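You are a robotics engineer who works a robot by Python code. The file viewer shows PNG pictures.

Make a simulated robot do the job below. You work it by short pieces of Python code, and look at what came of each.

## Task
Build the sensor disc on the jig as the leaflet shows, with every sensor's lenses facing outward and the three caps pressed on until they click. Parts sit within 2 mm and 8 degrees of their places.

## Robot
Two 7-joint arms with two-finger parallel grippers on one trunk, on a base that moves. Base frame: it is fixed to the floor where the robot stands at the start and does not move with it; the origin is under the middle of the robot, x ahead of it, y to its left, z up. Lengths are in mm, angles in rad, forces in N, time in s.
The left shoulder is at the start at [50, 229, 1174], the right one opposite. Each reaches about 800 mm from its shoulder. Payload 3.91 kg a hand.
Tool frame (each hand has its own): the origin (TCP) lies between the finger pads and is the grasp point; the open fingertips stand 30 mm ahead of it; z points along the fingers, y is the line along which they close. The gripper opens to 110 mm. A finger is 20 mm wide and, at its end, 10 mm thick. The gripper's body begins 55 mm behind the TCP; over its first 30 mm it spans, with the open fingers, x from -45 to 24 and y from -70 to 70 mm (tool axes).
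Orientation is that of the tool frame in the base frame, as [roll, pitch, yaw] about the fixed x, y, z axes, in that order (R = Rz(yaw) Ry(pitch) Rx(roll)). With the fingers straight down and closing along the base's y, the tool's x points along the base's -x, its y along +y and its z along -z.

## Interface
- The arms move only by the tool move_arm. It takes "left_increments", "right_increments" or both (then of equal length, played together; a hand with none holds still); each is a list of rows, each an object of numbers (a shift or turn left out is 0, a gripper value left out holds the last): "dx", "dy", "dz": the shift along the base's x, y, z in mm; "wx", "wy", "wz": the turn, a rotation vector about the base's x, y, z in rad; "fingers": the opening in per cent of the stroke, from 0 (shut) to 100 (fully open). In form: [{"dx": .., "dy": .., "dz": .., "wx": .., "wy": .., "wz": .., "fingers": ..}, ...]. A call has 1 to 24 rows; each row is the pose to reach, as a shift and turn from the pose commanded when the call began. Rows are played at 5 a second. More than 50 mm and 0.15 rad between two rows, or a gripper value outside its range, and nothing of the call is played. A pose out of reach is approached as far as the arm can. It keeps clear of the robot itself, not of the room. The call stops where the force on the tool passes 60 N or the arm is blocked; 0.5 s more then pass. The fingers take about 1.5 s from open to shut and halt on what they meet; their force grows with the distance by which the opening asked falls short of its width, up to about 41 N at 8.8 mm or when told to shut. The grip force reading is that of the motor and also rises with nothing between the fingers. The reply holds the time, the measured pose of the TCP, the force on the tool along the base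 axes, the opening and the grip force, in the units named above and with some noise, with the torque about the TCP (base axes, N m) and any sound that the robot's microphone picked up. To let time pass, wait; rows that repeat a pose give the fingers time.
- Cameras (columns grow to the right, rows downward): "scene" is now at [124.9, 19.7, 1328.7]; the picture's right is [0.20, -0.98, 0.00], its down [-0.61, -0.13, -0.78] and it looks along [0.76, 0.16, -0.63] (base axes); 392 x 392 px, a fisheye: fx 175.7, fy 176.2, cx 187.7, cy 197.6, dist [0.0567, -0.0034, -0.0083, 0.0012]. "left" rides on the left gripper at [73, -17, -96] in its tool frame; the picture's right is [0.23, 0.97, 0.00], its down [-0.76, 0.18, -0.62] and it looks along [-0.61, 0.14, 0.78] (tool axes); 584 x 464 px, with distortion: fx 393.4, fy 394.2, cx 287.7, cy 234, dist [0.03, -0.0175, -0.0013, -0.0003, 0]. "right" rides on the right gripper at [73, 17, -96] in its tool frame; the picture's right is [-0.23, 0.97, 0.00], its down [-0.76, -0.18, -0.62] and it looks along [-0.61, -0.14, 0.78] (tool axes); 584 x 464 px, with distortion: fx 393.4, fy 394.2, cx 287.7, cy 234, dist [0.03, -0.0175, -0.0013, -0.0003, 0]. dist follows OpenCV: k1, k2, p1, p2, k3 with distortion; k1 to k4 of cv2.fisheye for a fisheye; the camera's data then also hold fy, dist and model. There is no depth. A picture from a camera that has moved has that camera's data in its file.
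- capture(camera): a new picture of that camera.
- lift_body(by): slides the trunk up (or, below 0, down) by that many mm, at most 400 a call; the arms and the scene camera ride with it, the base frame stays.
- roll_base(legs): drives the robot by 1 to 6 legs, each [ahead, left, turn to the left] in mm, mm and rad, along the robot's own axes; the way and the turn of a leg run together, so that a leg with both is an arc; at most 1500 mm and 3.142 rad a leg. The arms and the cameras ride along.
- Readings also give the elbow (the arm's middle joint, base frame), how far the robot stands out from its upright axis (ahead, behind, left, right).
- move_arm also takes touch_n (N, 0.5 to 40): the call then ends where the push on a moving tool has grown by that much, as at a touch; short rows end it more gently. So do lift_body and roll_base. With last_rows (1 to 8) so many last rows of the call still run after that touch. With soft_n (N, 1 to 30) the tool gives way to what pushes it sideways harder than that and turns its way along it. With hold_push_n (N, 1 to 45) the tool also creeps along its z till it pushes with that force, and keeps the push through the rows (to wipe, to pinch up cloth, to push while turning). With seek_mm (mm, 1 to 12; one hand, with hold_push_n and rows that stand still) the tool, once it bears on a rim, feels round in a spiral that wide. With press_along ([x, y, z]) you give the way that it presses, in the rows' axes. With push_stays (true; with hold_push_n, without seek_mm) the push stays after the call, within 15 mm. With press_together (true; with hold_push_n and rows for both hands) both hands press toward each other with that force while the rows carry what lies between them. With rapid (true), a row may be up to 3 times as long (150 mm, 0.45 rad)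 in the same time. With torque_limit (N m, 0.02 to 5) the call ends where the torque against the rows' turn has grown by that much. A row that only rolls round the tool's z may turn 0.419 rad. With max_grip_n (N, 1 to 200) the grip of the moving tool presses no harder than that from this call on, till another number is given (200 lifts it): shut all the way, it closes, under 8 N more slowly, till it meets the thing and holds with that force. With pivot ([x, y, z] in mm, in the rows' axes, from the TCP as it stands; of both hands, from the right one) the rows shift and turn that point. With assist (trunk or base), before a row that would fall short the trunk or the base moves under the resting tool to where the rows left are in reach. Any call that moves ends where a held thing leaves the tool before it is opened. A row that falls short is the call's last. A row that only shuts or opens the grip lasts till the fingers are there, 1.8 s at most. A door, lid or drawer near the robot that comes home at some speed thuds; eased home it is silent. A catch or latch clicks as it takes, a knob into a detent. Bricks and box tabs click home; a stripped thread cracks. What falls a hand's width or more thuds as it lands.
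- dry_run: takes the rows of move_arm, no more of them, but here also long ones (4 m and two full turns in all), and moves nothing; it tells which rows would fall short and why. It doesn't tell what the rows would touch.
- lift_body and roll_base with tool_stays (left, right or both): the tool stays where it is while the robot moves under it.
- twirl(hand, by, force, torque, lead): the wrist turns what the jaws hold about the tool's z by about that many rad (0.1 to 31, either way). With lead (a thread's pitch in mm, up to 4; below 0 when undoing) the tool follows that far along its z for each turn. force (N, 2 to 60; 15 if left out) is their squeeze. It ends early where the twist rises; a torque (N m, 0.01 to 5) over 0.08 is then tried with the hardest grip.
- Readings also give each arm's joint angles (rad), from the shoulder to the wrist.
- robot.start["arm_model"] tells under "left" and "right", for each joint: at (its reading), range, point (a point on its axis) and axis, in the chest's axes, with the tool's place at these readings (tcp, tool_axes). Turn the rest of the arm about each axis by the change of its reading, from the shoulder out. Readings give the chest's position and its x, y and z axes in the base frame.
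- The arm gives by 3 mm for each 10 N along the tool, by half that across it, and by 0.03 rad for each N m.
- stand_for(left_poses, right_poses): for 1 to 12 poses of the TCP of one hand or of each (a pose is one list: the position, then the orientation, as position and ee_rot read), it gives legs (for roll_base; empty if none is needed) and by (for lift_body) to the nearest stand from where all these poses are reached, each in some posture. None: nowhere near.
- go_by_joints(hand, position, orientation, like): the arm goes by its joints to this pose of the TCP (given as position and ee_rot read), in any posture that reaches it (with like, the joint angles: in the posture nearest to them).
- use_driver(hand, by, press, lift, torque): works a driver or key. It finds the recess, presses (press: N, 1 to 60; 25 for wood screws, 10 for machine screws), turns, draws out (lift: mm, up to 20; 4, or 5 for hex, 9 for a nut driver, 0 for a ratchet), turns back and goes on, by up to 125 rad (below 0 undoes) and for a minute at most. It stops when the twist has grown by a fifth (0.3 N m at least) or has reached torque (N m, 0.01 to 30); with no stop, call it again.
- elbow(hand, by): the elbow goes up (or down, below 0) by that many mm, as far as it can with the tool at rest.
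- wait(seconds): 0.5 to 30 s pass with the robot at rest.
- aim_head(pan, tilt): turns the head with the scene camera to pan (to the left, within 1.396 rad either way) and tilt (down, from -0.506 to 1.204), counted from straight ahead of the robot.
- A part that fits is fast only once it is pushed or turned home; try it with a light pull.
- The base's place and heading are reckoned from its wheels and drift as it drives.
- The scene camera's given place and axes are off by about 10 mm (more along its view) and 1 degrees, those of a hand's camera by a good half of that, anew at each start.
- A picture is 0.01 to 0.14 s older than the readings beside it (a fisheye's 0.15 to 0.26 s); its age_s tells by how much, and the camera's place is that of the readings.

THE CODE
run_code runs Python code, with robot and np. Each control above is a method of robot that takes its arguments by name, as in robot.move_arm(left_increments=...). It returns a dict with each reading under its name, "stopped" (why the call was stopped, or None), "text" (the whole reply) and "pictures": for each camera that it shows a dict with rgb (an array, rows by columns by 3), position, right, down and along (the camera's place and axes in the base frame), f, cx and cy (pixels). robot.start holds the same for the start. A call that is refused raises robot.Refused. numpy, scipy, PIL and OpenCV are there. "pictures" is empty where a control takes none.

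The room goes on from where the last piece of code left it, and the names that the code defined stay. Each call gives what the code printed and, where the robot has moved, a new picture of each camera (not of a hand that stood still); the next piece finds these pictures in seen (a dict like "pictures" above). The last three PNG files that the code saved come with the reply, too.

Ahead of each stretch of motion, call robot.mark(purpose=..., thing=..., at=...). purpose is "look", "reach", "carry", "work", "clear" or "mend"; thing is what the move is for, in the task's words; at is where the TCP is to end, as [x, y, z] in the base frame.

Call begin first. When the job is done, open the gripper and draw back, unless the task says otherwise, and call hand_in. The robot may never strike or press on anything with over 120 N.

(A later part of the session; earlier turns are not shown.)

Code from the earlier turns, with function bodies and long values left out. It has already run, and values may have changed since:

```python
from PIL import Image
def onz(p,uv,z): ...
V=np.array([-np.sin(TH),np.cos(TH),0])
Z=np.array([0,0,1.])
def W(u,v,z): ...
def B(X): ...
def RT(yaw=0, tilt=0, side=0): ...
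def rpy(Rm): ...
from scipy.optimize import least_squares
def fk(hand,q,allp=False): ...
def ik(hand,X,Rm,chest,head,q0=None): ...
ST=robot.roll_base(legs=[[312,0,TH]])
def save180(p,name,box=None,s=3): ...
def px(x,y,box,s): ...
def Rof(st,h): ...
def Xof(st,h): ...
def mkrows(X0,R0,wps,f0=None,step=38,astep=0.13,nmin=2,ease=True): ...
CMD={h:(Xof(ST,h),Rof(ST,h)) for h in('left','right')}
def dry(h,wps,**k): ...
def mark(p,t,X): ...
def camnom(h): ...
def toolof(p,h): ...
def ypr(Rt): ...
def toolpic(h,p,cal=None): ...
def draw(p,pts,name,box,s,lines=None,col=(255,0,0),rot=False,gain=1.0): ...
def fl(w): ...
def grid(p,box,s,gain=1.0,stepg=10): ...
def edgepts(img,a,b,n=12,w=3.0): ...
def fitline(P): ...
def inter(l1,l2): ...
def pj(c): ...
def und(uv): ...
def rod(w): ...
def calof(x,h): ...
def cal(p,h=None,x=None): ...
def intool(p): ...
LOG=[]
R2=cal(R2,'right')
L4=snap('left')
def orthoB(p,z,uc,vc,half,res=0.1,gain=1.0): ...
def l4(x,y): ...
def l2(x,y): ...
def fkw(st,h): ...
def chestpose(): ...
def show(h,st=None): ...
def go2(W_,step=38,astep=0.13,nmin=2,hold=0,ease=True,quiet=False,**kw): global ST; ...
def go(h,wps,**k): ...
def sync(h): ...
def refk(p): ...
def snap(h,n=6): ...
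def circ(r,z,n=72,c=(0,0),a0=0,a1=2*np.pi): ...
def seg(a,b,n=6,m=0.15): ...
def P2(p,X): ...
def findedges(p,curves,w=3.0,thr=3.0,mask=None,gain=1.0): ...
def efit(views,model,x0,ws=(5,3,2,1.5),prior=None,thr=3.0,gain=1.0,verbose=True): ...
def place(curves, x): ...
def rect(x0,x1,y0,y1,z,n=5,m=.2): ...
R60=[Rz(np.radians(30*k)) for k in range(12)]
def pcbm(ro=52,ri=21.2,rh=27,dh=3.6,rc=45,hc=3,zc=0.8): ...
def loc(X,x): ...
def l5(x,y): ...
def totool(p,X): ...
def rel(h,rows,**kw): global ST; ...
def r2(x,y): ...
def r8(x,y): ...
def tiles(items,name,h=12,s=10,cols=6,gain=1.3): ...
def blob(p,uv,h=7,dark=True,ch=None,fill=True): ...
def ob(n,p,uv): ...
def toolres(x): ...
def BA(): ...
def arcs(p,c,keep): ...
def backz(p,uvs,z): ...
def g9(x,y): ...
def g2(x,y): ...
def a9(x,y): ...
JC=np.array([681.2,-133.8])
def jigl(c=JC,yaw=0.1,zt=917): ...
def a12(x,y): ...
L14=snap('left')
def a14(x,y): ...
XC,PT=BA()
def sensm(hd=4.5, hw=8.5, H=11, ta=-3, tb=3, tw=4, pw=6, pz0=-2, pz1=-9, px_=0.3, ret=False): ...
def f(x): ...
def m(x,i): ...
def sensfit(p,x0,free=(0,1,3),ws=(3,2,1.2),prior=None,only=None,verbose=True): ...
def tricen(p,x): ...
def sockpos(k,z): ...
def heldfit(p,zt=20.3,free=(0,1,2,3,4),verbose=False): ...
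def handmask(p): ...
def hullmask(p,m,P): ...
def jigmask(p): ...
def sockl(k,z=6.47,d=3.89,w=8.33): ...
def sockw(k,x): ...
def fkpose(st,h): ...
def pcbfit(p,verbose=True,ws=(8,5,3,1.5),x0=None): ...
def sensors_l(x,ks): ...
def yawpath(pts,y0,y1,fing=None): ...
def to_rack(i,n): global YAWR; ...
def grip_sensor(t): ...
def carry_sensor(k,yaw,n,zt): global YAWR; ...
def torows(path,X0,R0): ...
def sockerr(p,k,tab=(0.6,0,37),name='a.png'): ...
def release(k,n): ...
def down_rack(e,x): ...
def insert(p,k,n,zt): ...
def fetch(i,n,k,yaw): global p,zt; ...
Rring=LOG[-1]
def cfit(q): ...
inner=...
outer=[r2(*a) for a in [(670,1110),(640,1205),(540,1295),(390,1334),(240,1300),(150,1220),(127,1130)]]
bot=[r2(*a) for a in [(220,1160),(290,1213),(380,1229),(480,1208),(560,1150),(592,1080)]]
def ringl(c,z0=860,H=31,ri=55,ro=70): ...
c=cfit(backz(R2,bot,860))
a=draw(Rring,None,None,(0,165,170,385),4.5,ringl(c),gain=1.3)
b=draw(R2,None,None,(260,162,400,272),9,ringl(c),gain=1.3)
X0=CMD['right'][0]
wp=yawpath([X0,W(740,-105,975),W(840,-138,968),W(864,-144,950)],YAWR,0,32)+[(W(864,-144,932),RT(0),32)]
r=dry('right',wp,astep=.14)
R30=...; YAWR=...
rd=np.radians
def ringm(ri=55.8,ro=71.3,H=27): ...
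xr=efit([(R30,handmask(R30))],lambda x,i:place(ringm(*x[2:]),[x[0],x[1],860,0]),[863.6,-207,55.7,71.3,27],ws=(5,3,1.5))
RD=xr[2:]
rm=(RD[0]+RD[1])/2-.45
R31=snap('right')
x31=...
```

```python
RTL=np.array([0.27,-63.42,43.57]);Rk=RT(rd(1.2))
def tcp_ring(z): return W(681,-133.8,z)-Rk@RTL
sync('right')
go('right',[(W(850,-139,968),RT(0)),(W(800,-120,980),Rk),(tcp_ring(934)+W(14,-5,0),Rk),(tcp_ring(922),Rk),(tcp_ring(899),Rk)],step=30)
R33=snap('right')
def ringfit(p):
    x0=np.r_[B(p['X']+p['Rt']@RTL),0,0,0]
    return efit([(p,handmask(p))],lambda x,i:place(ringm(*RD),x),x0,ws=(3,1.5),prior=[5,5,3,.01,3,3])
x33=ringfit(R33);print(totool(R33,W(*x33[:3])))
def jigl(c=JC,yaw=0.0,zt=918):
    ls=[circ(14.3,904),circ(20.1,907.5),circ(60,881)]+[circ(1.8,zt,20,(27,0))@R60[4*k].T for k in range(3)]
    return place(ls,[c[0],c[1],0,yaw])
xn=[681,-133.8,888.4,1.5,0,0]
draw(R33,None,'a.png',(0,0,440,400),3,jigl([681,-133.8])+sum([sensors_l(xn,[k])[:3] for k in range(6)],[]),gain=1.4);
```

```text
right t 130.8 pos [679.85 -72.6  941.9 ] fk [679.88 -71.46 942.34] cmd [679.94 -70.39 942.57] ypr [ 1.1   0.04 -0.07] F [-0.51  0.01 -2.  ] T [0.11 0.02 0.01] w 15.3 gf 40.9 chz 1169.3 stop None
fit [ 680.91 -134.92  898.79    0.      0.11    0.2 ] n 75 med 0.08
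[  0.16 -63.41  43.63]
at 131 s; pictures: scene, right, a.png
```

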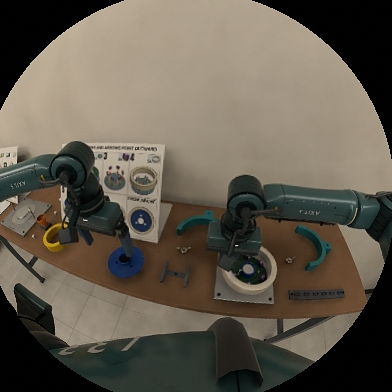

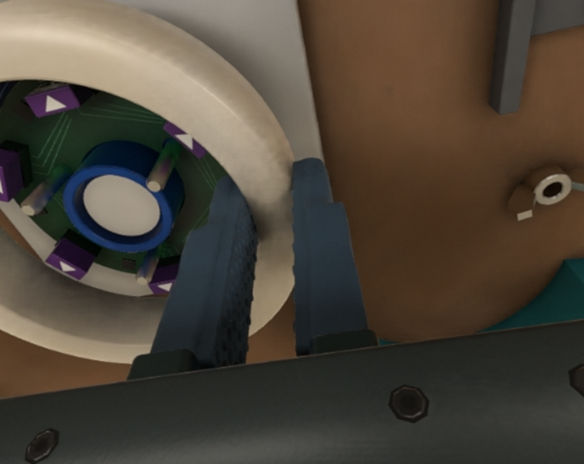

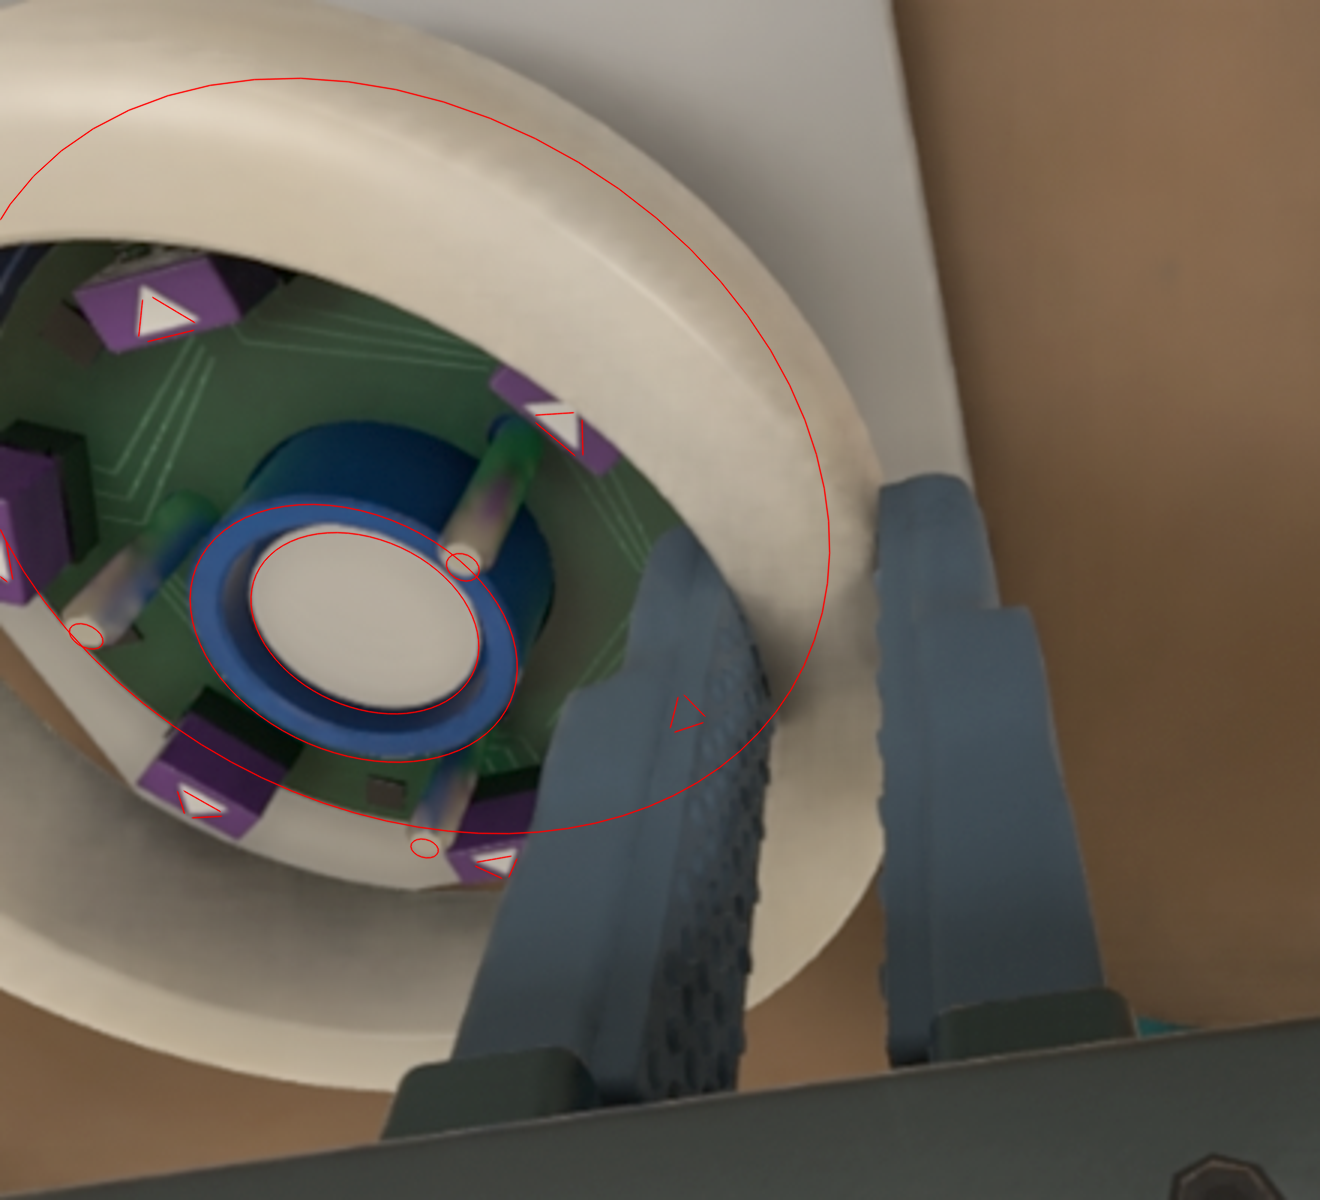

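```python
def hubfit(p,mask=None):
    return efit([(p,handmask(p) if mask is None else mask)],lambda x,i:place([circ(20.05,0,50),circ(14.2,-3.5,40)],[x[0],x[1],x[2],0]),[681,-133.8,907.4],ws=(5,3,1.5),prior=[3,3,.15],gain=1.5,thr=2)
xh=hubfit(R33);e=(xh[:2]-x33[:2])*.7;print(e)
sync('right');rel('right',[(e[0],e[1],-2),(e[0],e[1],-6),(e[0],e[1],-9),(e[0],e[1],-11)],touch_n=5)
R34=snap('right');x34=ringfit(R34);xh=hubfit(R34);e=(xh[:2]-x34[:2])*.6;print(e)
if not ST['stopped'] and np.abs(e).max()<1.3:
    sync('right');rel('right',[(e[0],e[1],-z) for z in np.arange(1,11)],touch_n=6)
    R35=snap('right');x35=ringfit(R35);xh=hubfit(R35)
    draw(R35,None,'a.png',(0,0,440,400),3,jigl([681,-133.8]),gain=1.4)
```

```text
fit [ 679.41 -132.64  908.62] n 88 med 0.14
[-1.05  1.59]
right t 132.0 pos [680.05 -68.85 931.6 ] fk [679.09 -68.93 932.22] cmd [678.83 -69.87 931.34] ypr [ 0.97 -0.12 -0.03] F [-0.74  0.36 -1.1 ] T [0.11 0.04 0.  ] w 15.3 gf 41.2 chz 1169.3 stop None
fit [ 680.15 -132.37  888.7     0.     -0.11    0.22] n 67 med 0.1
fit [ 679.98 -132.74  909.37] n 89 med 0.12
[-0.1  -0.22]
right t 134.5 pos [679.25 -68.78 925.1 ] fk [678.66 -69.24 924.84] cmd [678.66 -69.24 924.84] ypr [ 1.03 -0.07 -0.29] F [-0.06  0.22  0.9 ] T [-0.07 -0.08  0.05] w 15.3 gf 41.1 chz 1167.6 stop stopped in row 10 (right hand): the force on the tool changed by as much as was asked; the commanded pose now lies on the row's line, as far along as the tool got
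    ["stopped in row 10 (right hand): the force on the tool changed by as much as was asked; the commanded pose now lies on the row's line, as far along as the tool got"]
fit [ 679.56 -133.    881.99   -0.      0.16   -0.38] n 63 med 0.09
fit [ 679.76 -132.84  908.  ] n 88 med 0.16
at 134 s; pictures: scene, right, a.png
```

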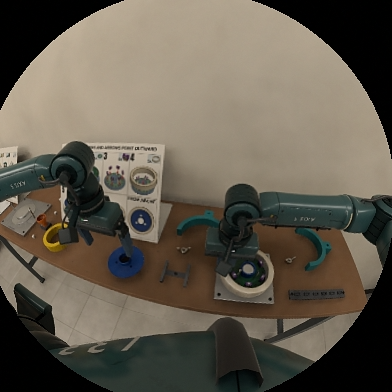

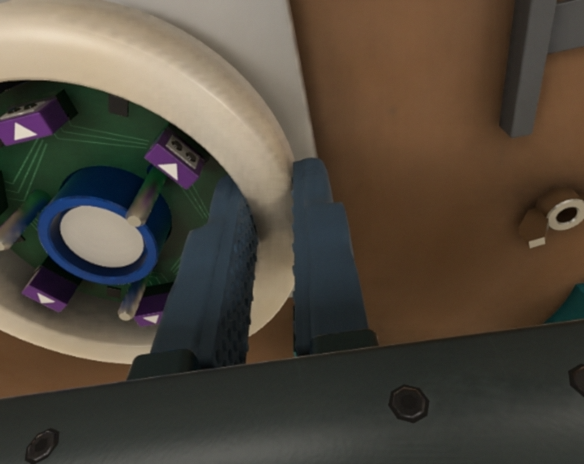

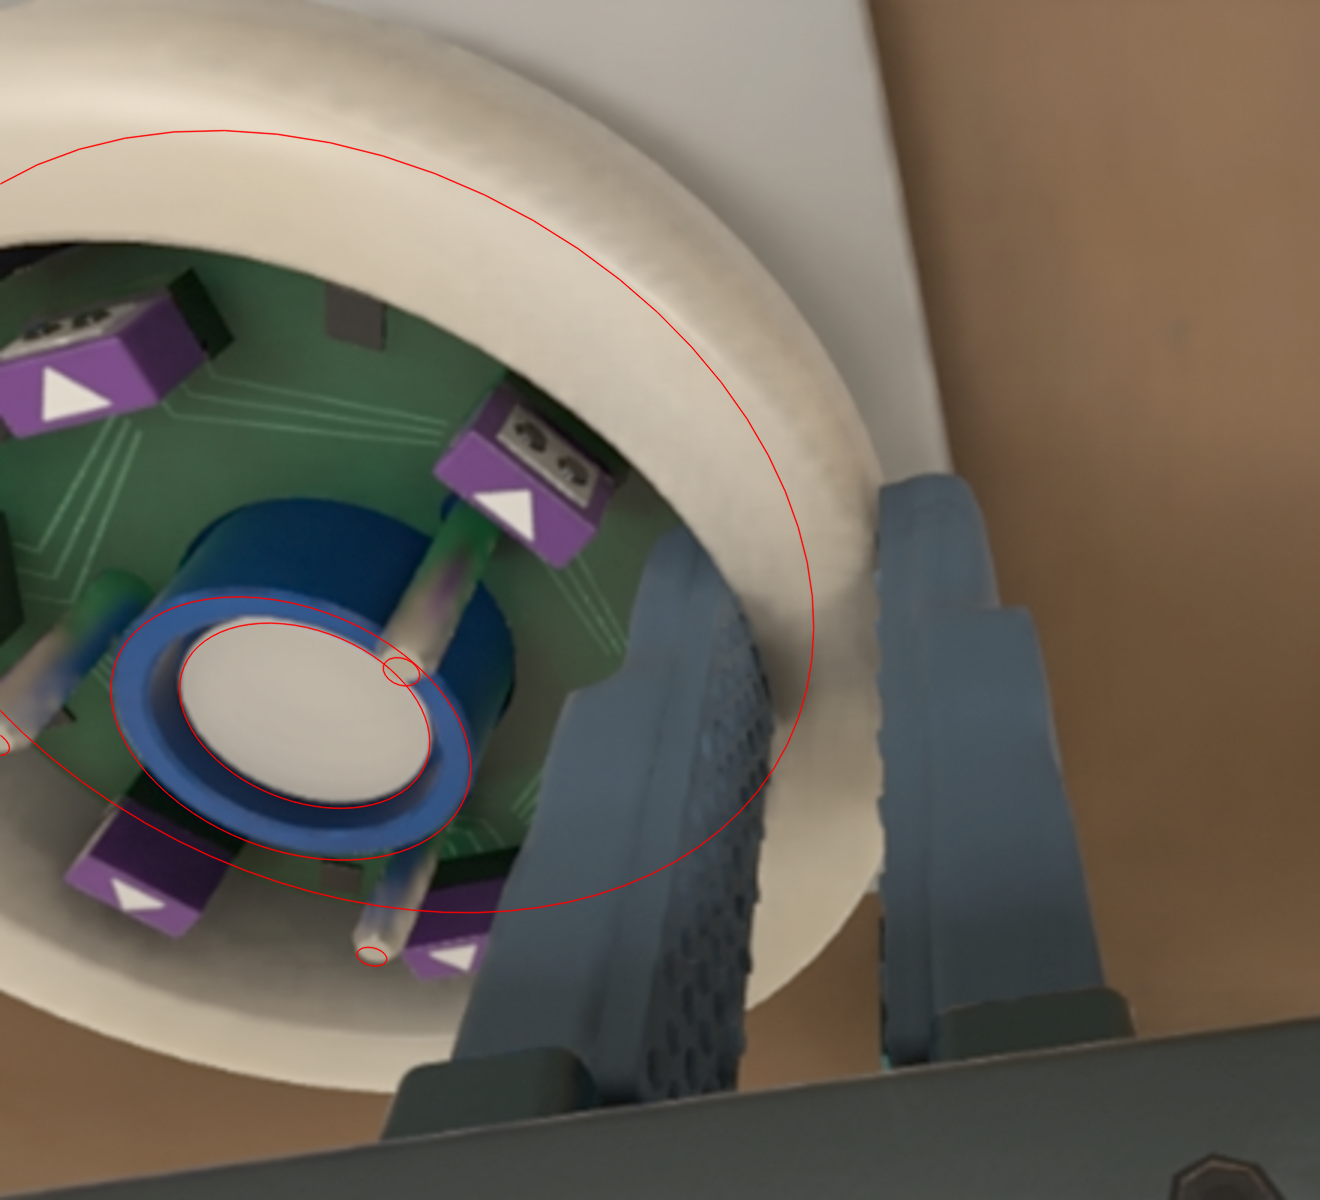

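```python
mark("clear","white ring",W(600,-340,1030))
rel('right',[(0,0,0,21),(0,0,4,21),(0,0,18,21),(0,0,42,21),(-12,-18,68,70),(-28,-42,88,100),(-36,-56,96,100)])
R36=snap('right');L36=snap('left')
def ringm2(ri,ro,H):
    return [circ(ri,H,40,a0=rd(105),a1=rd(235)),circ(ro,H,40,a0=rd(-70),a1=rd(60)),circ(ro,0,30,a0=rd(115),a1=rd(225))]
x36=efit([(R36,handmask(R36))],lambda x,i:place(ringm2(*RD),x),[681,-133.8,881.3,0,0,0],ws=(5,3,1.5),prior=[5,5,3,.01,3,3]);xh=hubfit(R36)
xn=[xh[0],xh[1],xh[2]-19.1,1.5,0,0]
draw(R36,None,'a.png',(150,10,450,290),5,sum([sensors_l(xn,[k])[:3] for k in range(6)],[])+place(ringm2(*RD),x36),gain=1.4);
def b14(x,y): return px(x,y,(100,0),3.5)
hs=[blob(L14,b14(*a),9) for a in[(514,386),(778,445)]]
for z in(872,875,878,881):
    q=backz(L14,hs,z);print(z,q,np.linalg.norm(q[0]-q[1]),cfit(backz(L14,[b14(*a) for a in[(635,149),(860,255),(941,445),(850,655),(635,742),(410,650),(321,440),(405,245)]],z)))
for z in(888,892,896): print(z,cfit(backz(L14,[b14(*a) for a in[(632,409),(715,445),(744,515),(712,587),(632,619),(550,587),(518,515),(550,440)]],z)))
```

```text
right t 136.6 pos [ 641.83 -124.32 1021.2 ] fk [ 640.98 -124.3  1021.06] cmd [ 642.66 -125.24 1020.84] ypr [ 0.98 -0.21  0.17] F [-0.3  -0.45  0.4 ] T [-0.02 -0.01  0.  ] w 100.3 gf 0.0 chz 1167.7 stop None
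fit [ 680.79 -132.04  881.52    0.     -0.04    0.07] n 110 med 0.02
fit [ 679.77 -132.74  910.15] n 90 med 0.09
872 [[642.52 182.75 872.  ]
 [642.44 229.97 872.  ]] 47.22152986938958 [656.16 206.4   55.52   0.51]
875 [[641.34 182.79 875.  ]
 [641.27 229.41 875.  ]] 46.616309115316106 [654.8  206.14  54.81   0.5 ]
878 [[640.17 182.84 878.  ]
 [640.09 228.85 878.  ]] 46.01108836124263 [653.45 205.88  54.1    0.49]
881 [[638.99 182.89 881.  ]
 [638.92 228.29 881.  ]] 45.405867607169185 [652.1  205.63  53.39   0.49]
888 [654.52 206.15  19.36   0.1 ]
892 [652.62 205.79  19.01   0.1 ]
896 [650.72 205.43  18.65   0.1 ]
at 137 s; pictures: scene, right, a.png
```

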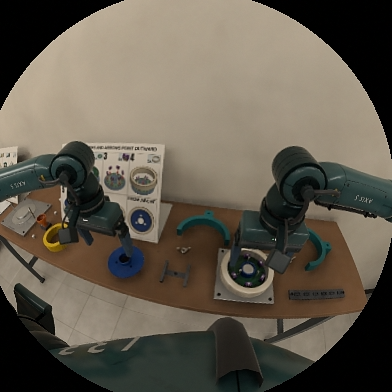

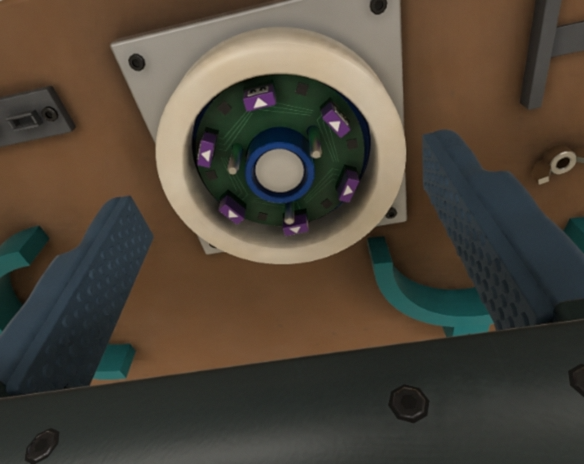

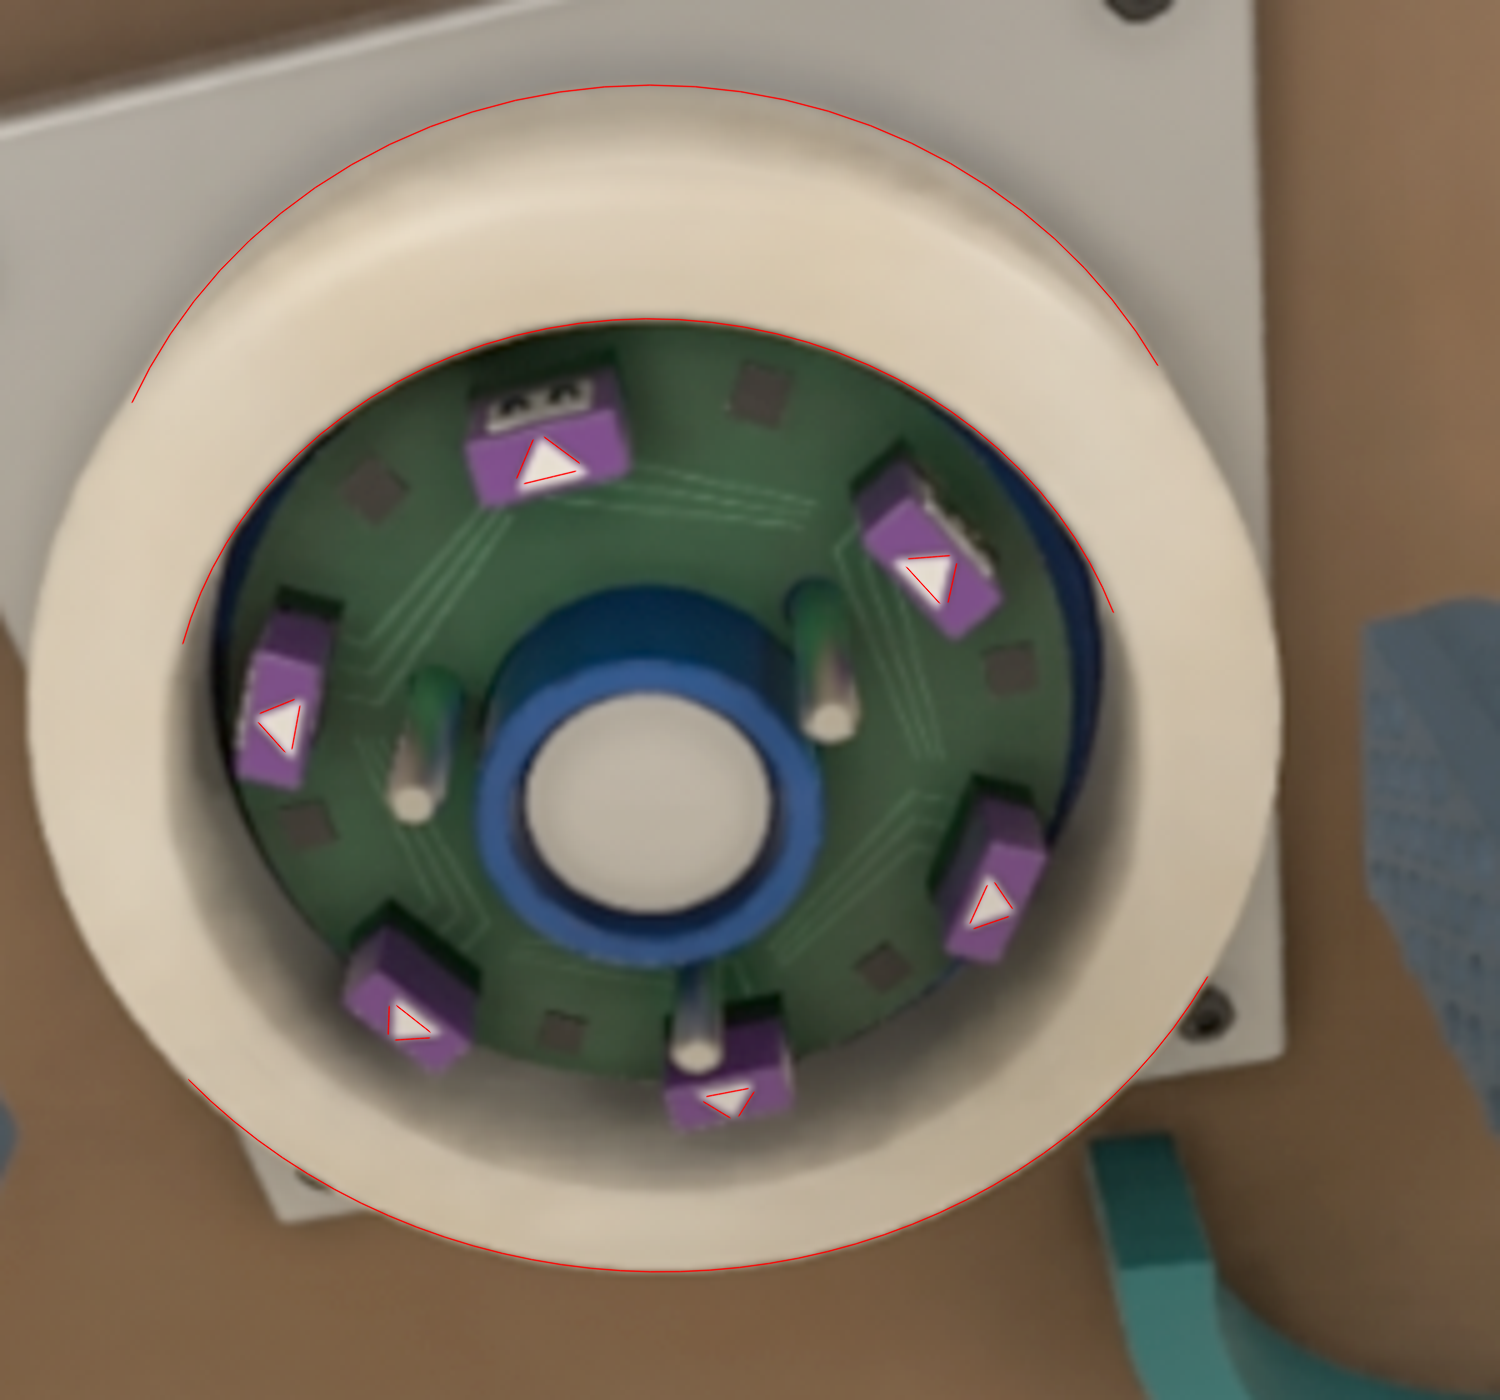

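```python
def a36(x,y): return px(x,y,(150,10),5)
for z in(917,919):
    q=backz(R36,[a36(412,804),a36(831,721),a36(697,1056)],z);c=q.mean(0);print(z,c,np.degrees(np.arctan2(*(q-c)[:,[1,0]].T)),np.linalg.norm(q-c,axis=1))
mark("reach","top disc",W(659,206.2,906.3));sync('left');sync('right')
go2({'left':[(W(655,206.2,960),RT(0),54),(W(659,206.2,930),RT(0),54)],'right':[(W(600,-350,1030),RT(0))]})
L37=snap('left')
def topm(ro=55,dh=3.4,rho=19.4,rhi=16.6,hh=12.3):
    return [circ(ro,0,70)]+[circ(dh,0,16,(27,0))@R60[4*k].T for k in(1,2)]+[circ(rho,hh,24,a0=rd(-85),a1=rd(85)),circ(rhi,hh,24,a0=rd(100),a1=rd(260))]
xt=efit([(L14,handmask(L14)),(L37,handmask(L37))],lambda x,i:place(topm(*x[4:]),x[:4]),[655.2,206.2,874.3,0,55,3.4,19.4,16.6,12.3],ws=(6,4,2,1.5),gain=1.4)
TD=xt[4:]
x37=efit([(L37,handmask(L37))],lambda x,i:place(topm(*TD),x),list(xt[:4])+[0,0],gain=1.4)
draw(L37,None,'a.png',(130,0,470,290),4.5,place(topm(*TD),x37),gain=1.4);
```

```text
917 [ 681.78 -133.24  917.  ] [-119.63  120.18    0.26] [27.21 27.21 27.13]
919 [ 680.62 -132.95  919.  ] [-119.63  120.18    0.26] [26.93 26.93 26.85]
left t 138.6 pos [659.38 206.27 929.3 ] fk [658.92 206.83 929.18] cmd [659.  206.2 930. ] ypr [0.06 0.29 0.18] F [-0.22 -0.06  0.  ] T [-0.02 -0.03 -0.01] w 53.3 gf 0.1 chz 1167.8 stop None
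right t 138.6 pos [ 600.02 -350.7  1029.8 ] fk [ 599.38 -350.72 1029.79] cmd [ 600. -350. 1030.] ypr [ 0.21  0.21 -0.15] F [-0.64  0.34  0.4 ] T [ 0.    0.01 -0.01] w 100.3 gf 0.1 chz 1167.8 stop None
fit [654.18 206.52 874.62  -0.26  54.75   3.16  19.03  16.21  13.23] n 276 med 0.37
fit [654.04 206.68 874.38  -0.31   0.02  -0.11] n 126 med 0.13
at 139 s; pictures: scene, right, left, a.png
```

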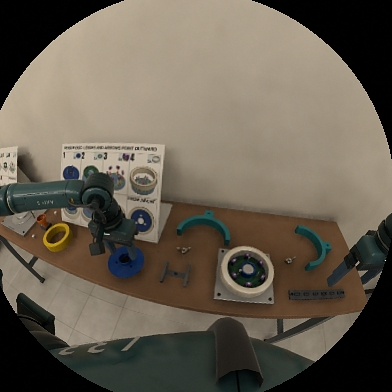

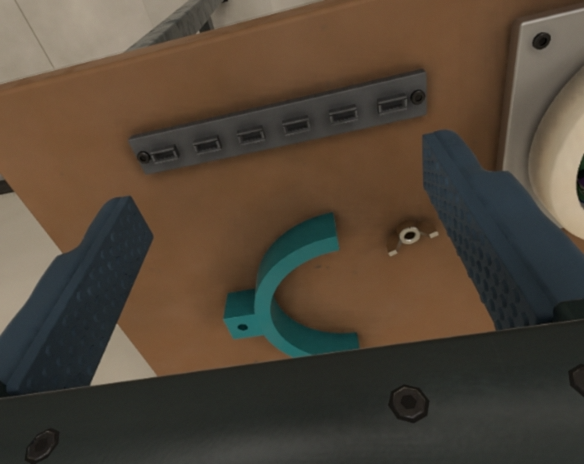

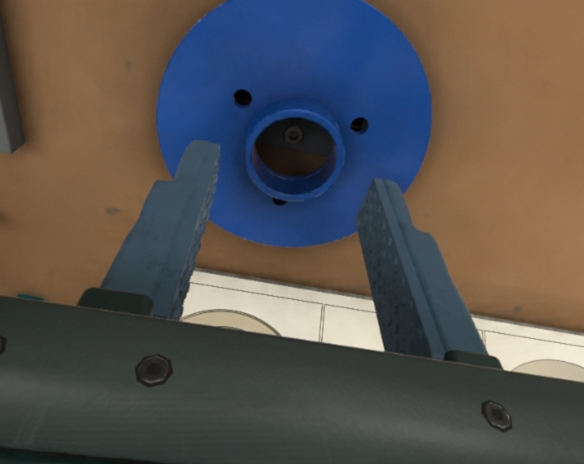

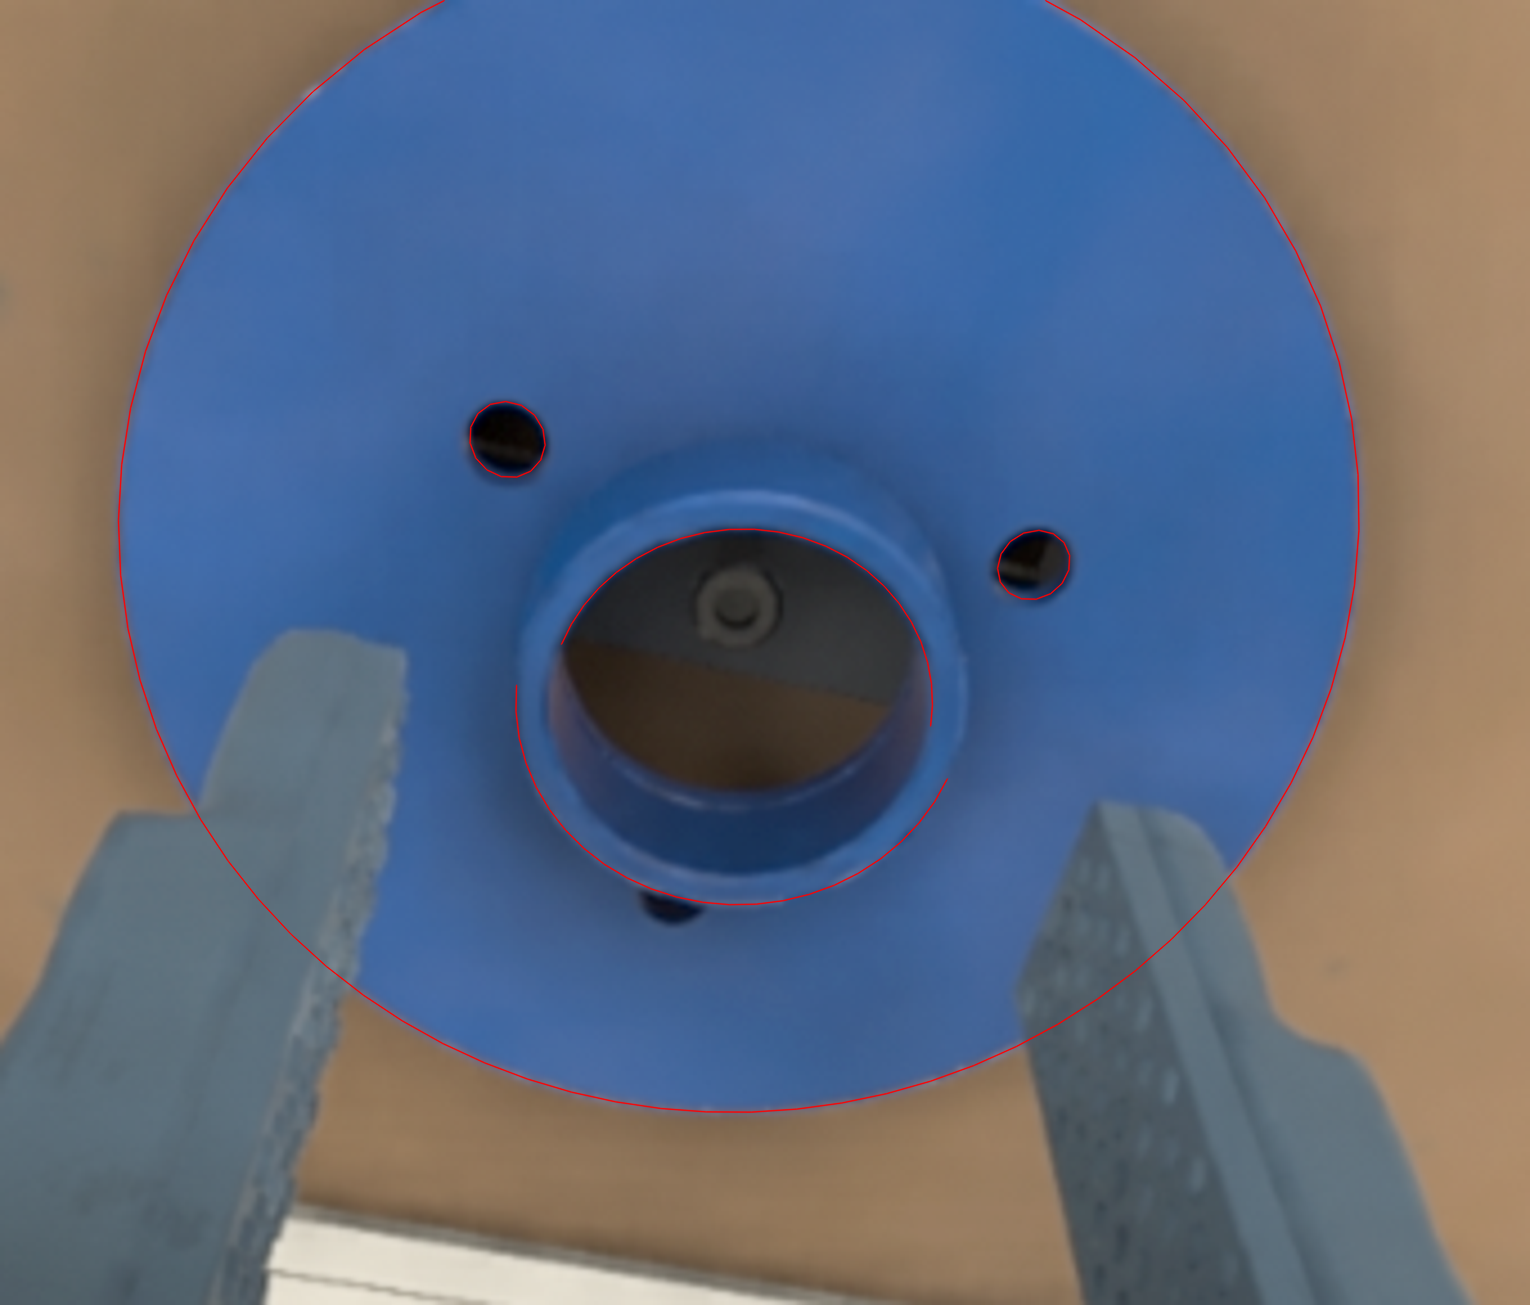

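```python
sync('left')
go('left',[(W(658.2,206.7,918),RT(rd(-.2)),48),(W(658.2,206.7,907.3),RT(rd(-.2)),48)],step=7,touch_n=5)
if not ST['stopped']:
    rel('left',[(0,0,0,0),(0,0,0,0)],max_grip_n=30)
    L38=snap('left');x38=efit([(L38,handmask(L38))],lambda x,i:place(topm(*TD),x),x37,gain=1.4);print(totool(L38,W(*x38[:3])))
    mark("carry","top disc",W(685,-134,942))
    sync('left');go('left',[(CMD['left'][0]+Z*28,CMD['left'][1])],step=14)
    L39=snap('left');x39=efit([(L39,handmask(L39))],lambda x,i:place(topm(*TD),x),x38+np.r_[B(L39['X']-L38['X']),0,0,0],gain=1.4);TTL=totool(L39,W(*x39[:3]));print(TTL,x39[3:]-ypr(L39['Rt']))
    draw(L39,None,'a.png',(130,0,470,290),4,place(topm(*TD),x39),gain=1.4)
```

```text
left t 140.0 pos [659.38 206.78 908.2 ] fk [658.89 206.13 908.19] cmd [658.2 206.7 907.3] ypr [-0.32 -0.24 -0.2 ] F [-0.43  0.4  -0.1 ] T [0.   0.01 0.02] w 47.6 gf 0.1 chz 1167.8 stop None
left t 140.9 pos [659.38 206.78 908.2 ] fk [658.89 206.13 908.19] cmd [658.2 206.7 907.3] ypr [-0.32 -0.24 -0.2 ] F [-0.25  0.26 -0.3 ] T [-0.01 -0.03  0.01] w 37.5 gf 27.4 chz 1167.8 stop None
fit [654.76 205.94 874.73  -0.32  -0.05  -0.13] n 117 med 0.14
[ 4.27 -0.1  33.44]
left t 141.7 pos [658.48 205.44 935.6 ] fk [658.1  204.74 935.6 ] cmd [658.89 206.13 936.19] ypr [-0.37 -0.29 -0.19] F [ 0.54 -0.83  0.4 ] T [-0.02 -0.03 -0.01] w 37.5 gf 27.7 chz 1167.8 stop None
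fit [654.12 204.52 901.99  -0.22  -0.36   0.1 ] n 119 med 0.14
[ 4.16 -0.14 33.58] [ 0.15 -0.07  0.29]
at 142 s; pictures: scene, left, a.png
```

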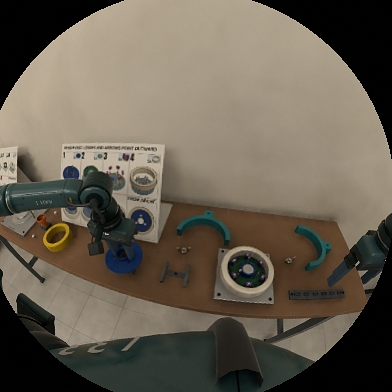

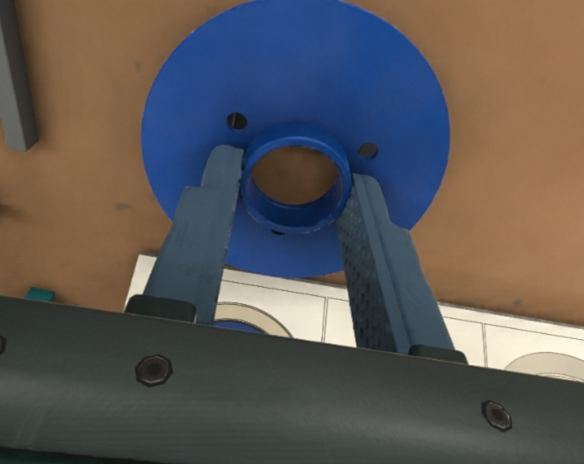

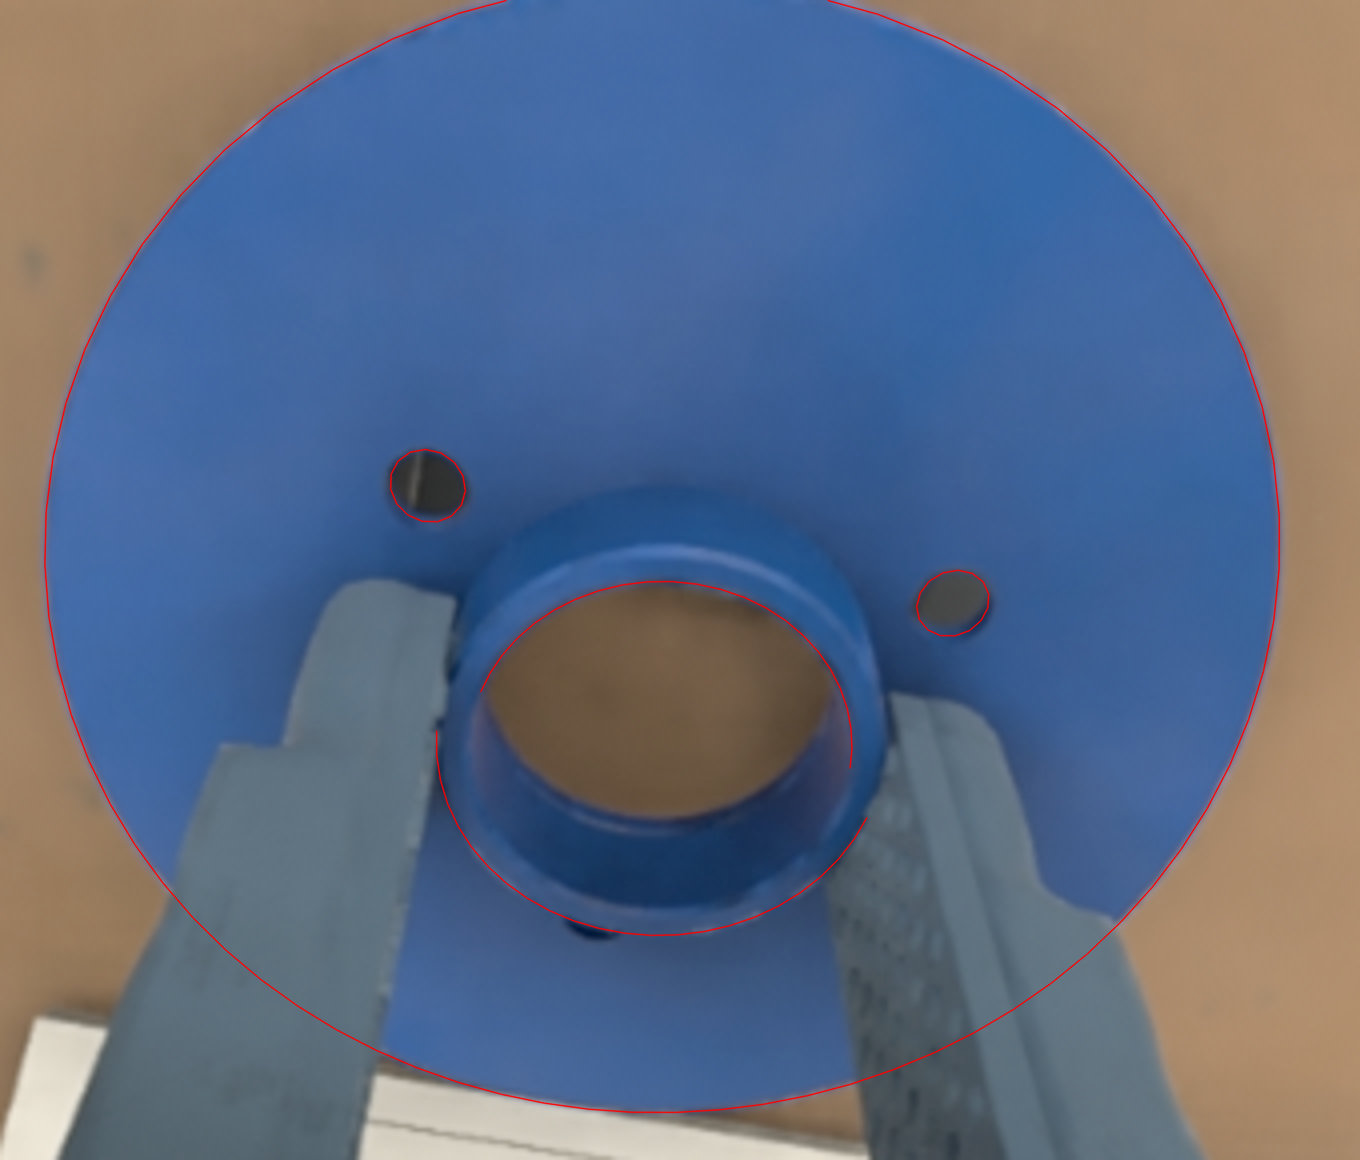

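```python
Rk=RT(rd(-.1))
def tcp_top(z): return W(681,-133.9,z)-Rk@TTL
sync('left')
go('left',[(W(660,185,968),Rk),(W(670,80,982),Rk),(tcp_top(948)+V*25,Rk),(tcp_top(940),Rk),(tcp_top(929),Rk)],step=34)
def topfit(p):
    x=efit([(p,handmask(p))],lambda x,i:place(topm(*TD),x),np.r_[B(p['X']+p['Rt']@TTL),ypr(p['Rt'])],gain=1.4,ws=(3,1.5));return x
def topmask(p):
    return hullmask(p,handmask(p),place([circ(56.5,0,60)],np.r_[B(p['X']+p['Rt']@TTL),0])[0])
def bolts(p):
    d=[]
    for n,c in dict(BL=(749.3,-65.8),BR=(749.2,-201.9),FL=(613,-65.9),FR=(612.9,-202)).items():
        uv=P2(p,W(*c,872))[0]
        if 14<uv[0]<570 and 14<uv[1]<450 and not topmask(p)[int(uv[1]),int(uv[0])]:
            try: print(n,uv,B(onz(p,blob(p,uv,14),872))[:2]-c)
            except Exception as ex: print(n,'x')
L40=snap('left');x40=topfit(L40);bolts(L40)
draw(L40,None,'a.png',(90,0,510,310),3.6,jigl([681,-133.9])+place([circ(RD[1],881.3+RD[2]),circ(RD[0],881.3+RD[2])],[681,-133.9,0,0]),gain=1.4);
```

```text
left t 144.5 pos [ 685.69 -133.93  963.6 ] fk [ 684.49 -133.17  962.95] cmd [ 685.16 -133.77  962.58] ypr [-0.14  0.31  0.2 ] F [-0.11  0.43  0.4 ] T [ 0.01 -0.01  0.  ] w 37.5 gf 27.4 chz 1167.4 stop None
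fit [ 680.01 -133.16  929.42   -0.29    0.4     0.49] n 119 med 0.2
BR [144.18 202.17] [0.43 0.07]
at 145 s; pictures: scene, left, a.png
```

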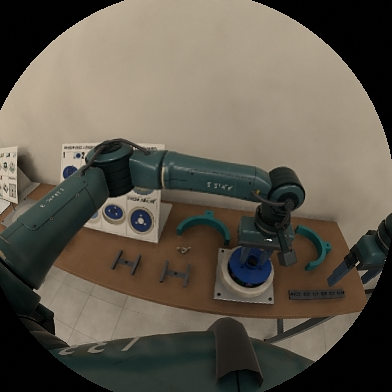

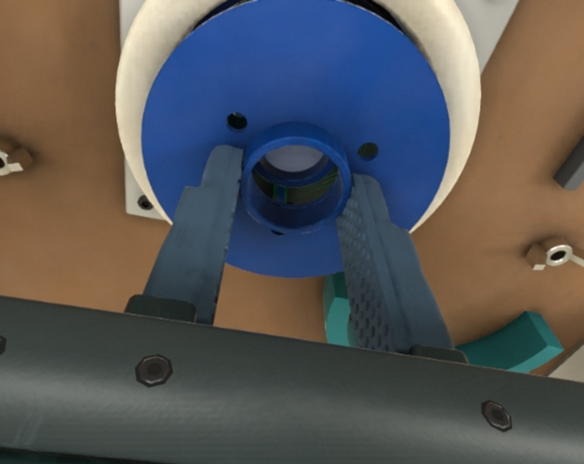

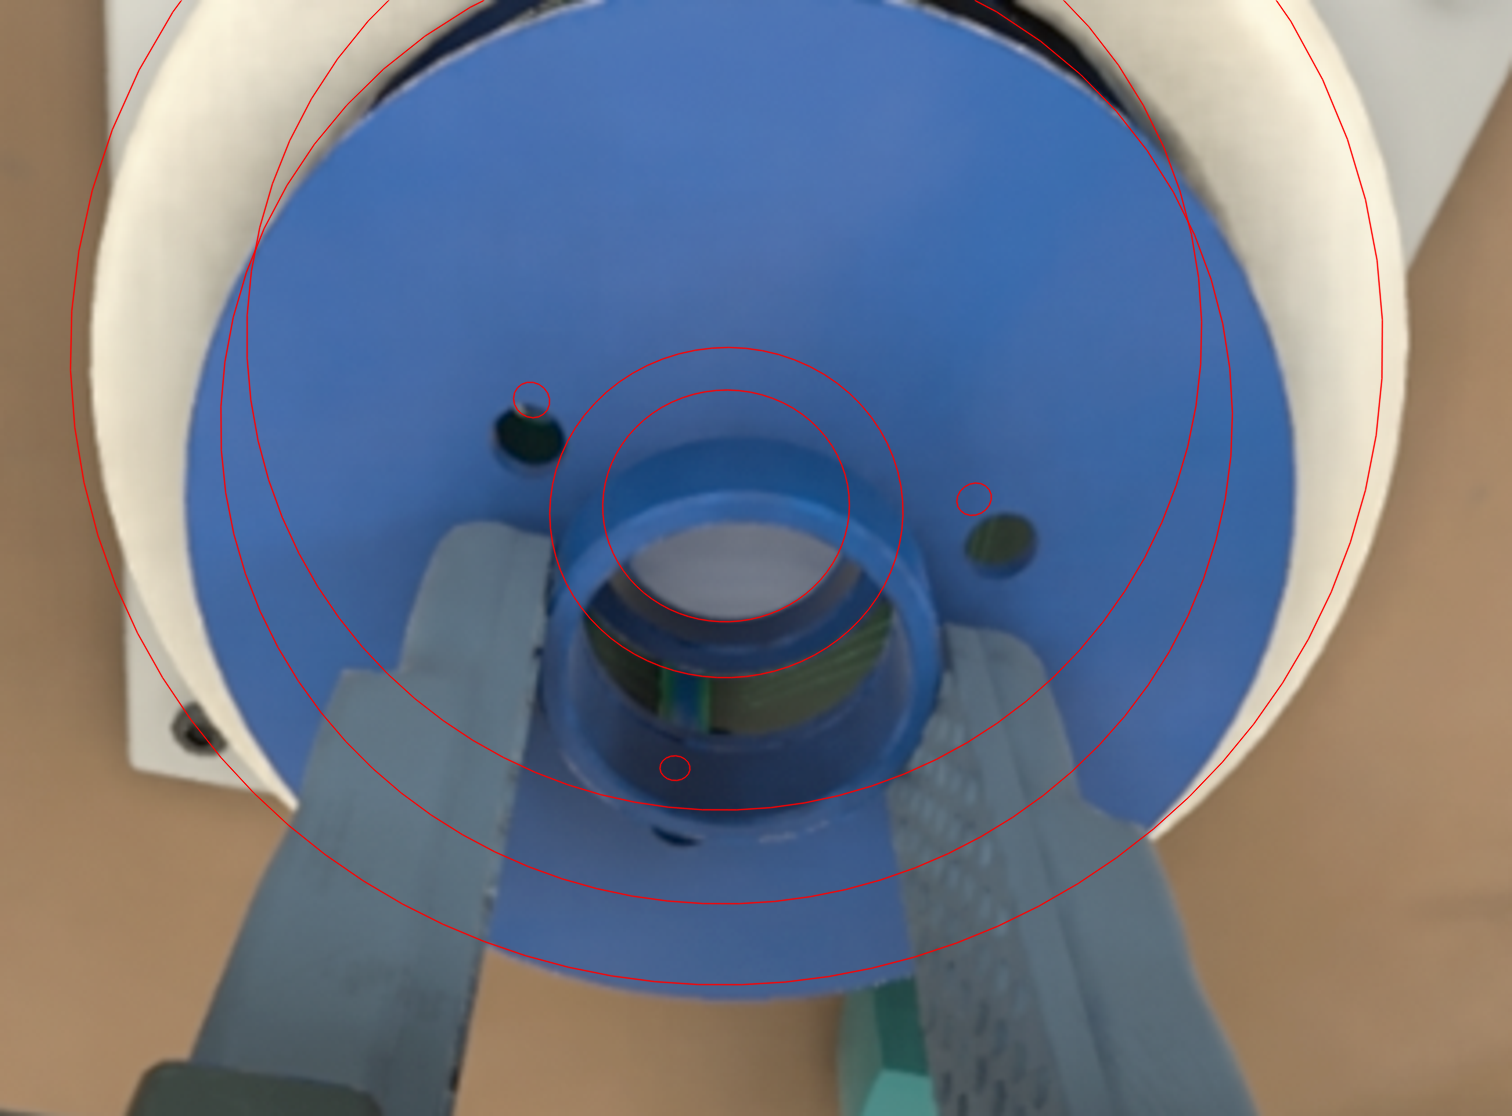

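```python
def ringc(p):
    return efit([(p,topmask(p))],lambda x,i:place([circ(x[2],26,50,a0=rd(40),a1=rd(140)),circ(x[2],26,50,a0=rd(-140),a1=rd(-50))],[x[0],x[1],881.3,0]),[680.5,-131.8,71.9],ws=(5,3,1.5))
rc=ringc(L40)
a=draw(L40,None,None,(215,100,395,215),9,jigl([681,-133.9]),gain=2.2);Image.fromarray(a).save('a.png')
print('nut',B(onz(L40,blob(L40,(558,256),7),PT['nut'][2])),PT['nut'])
for p in (R36,LOG[-12]):
  for n,c in dict(BL=(749.3,-65.8),BR=(749.2,-201.9),FL=(613,-65.9),FR=(612.9,-202)).items():
    uv=P2(p,W(*c,872))[0]
    if 8<uv[0]<570 and 8<uv[1]<450:
        try: print(n,B(onz(p,blob(p,uv,12),872))[:2]-c)
        except: pass
```

```text
fit [ 680.41 -131.61   71.85] n 73 med 0.12
nut [733.81  51.95 868.81] [734.08  50.67 868.81]
BL [0.96 1.45]
FR [0.55 0.37]
at 145 s; pictures: a.png
```

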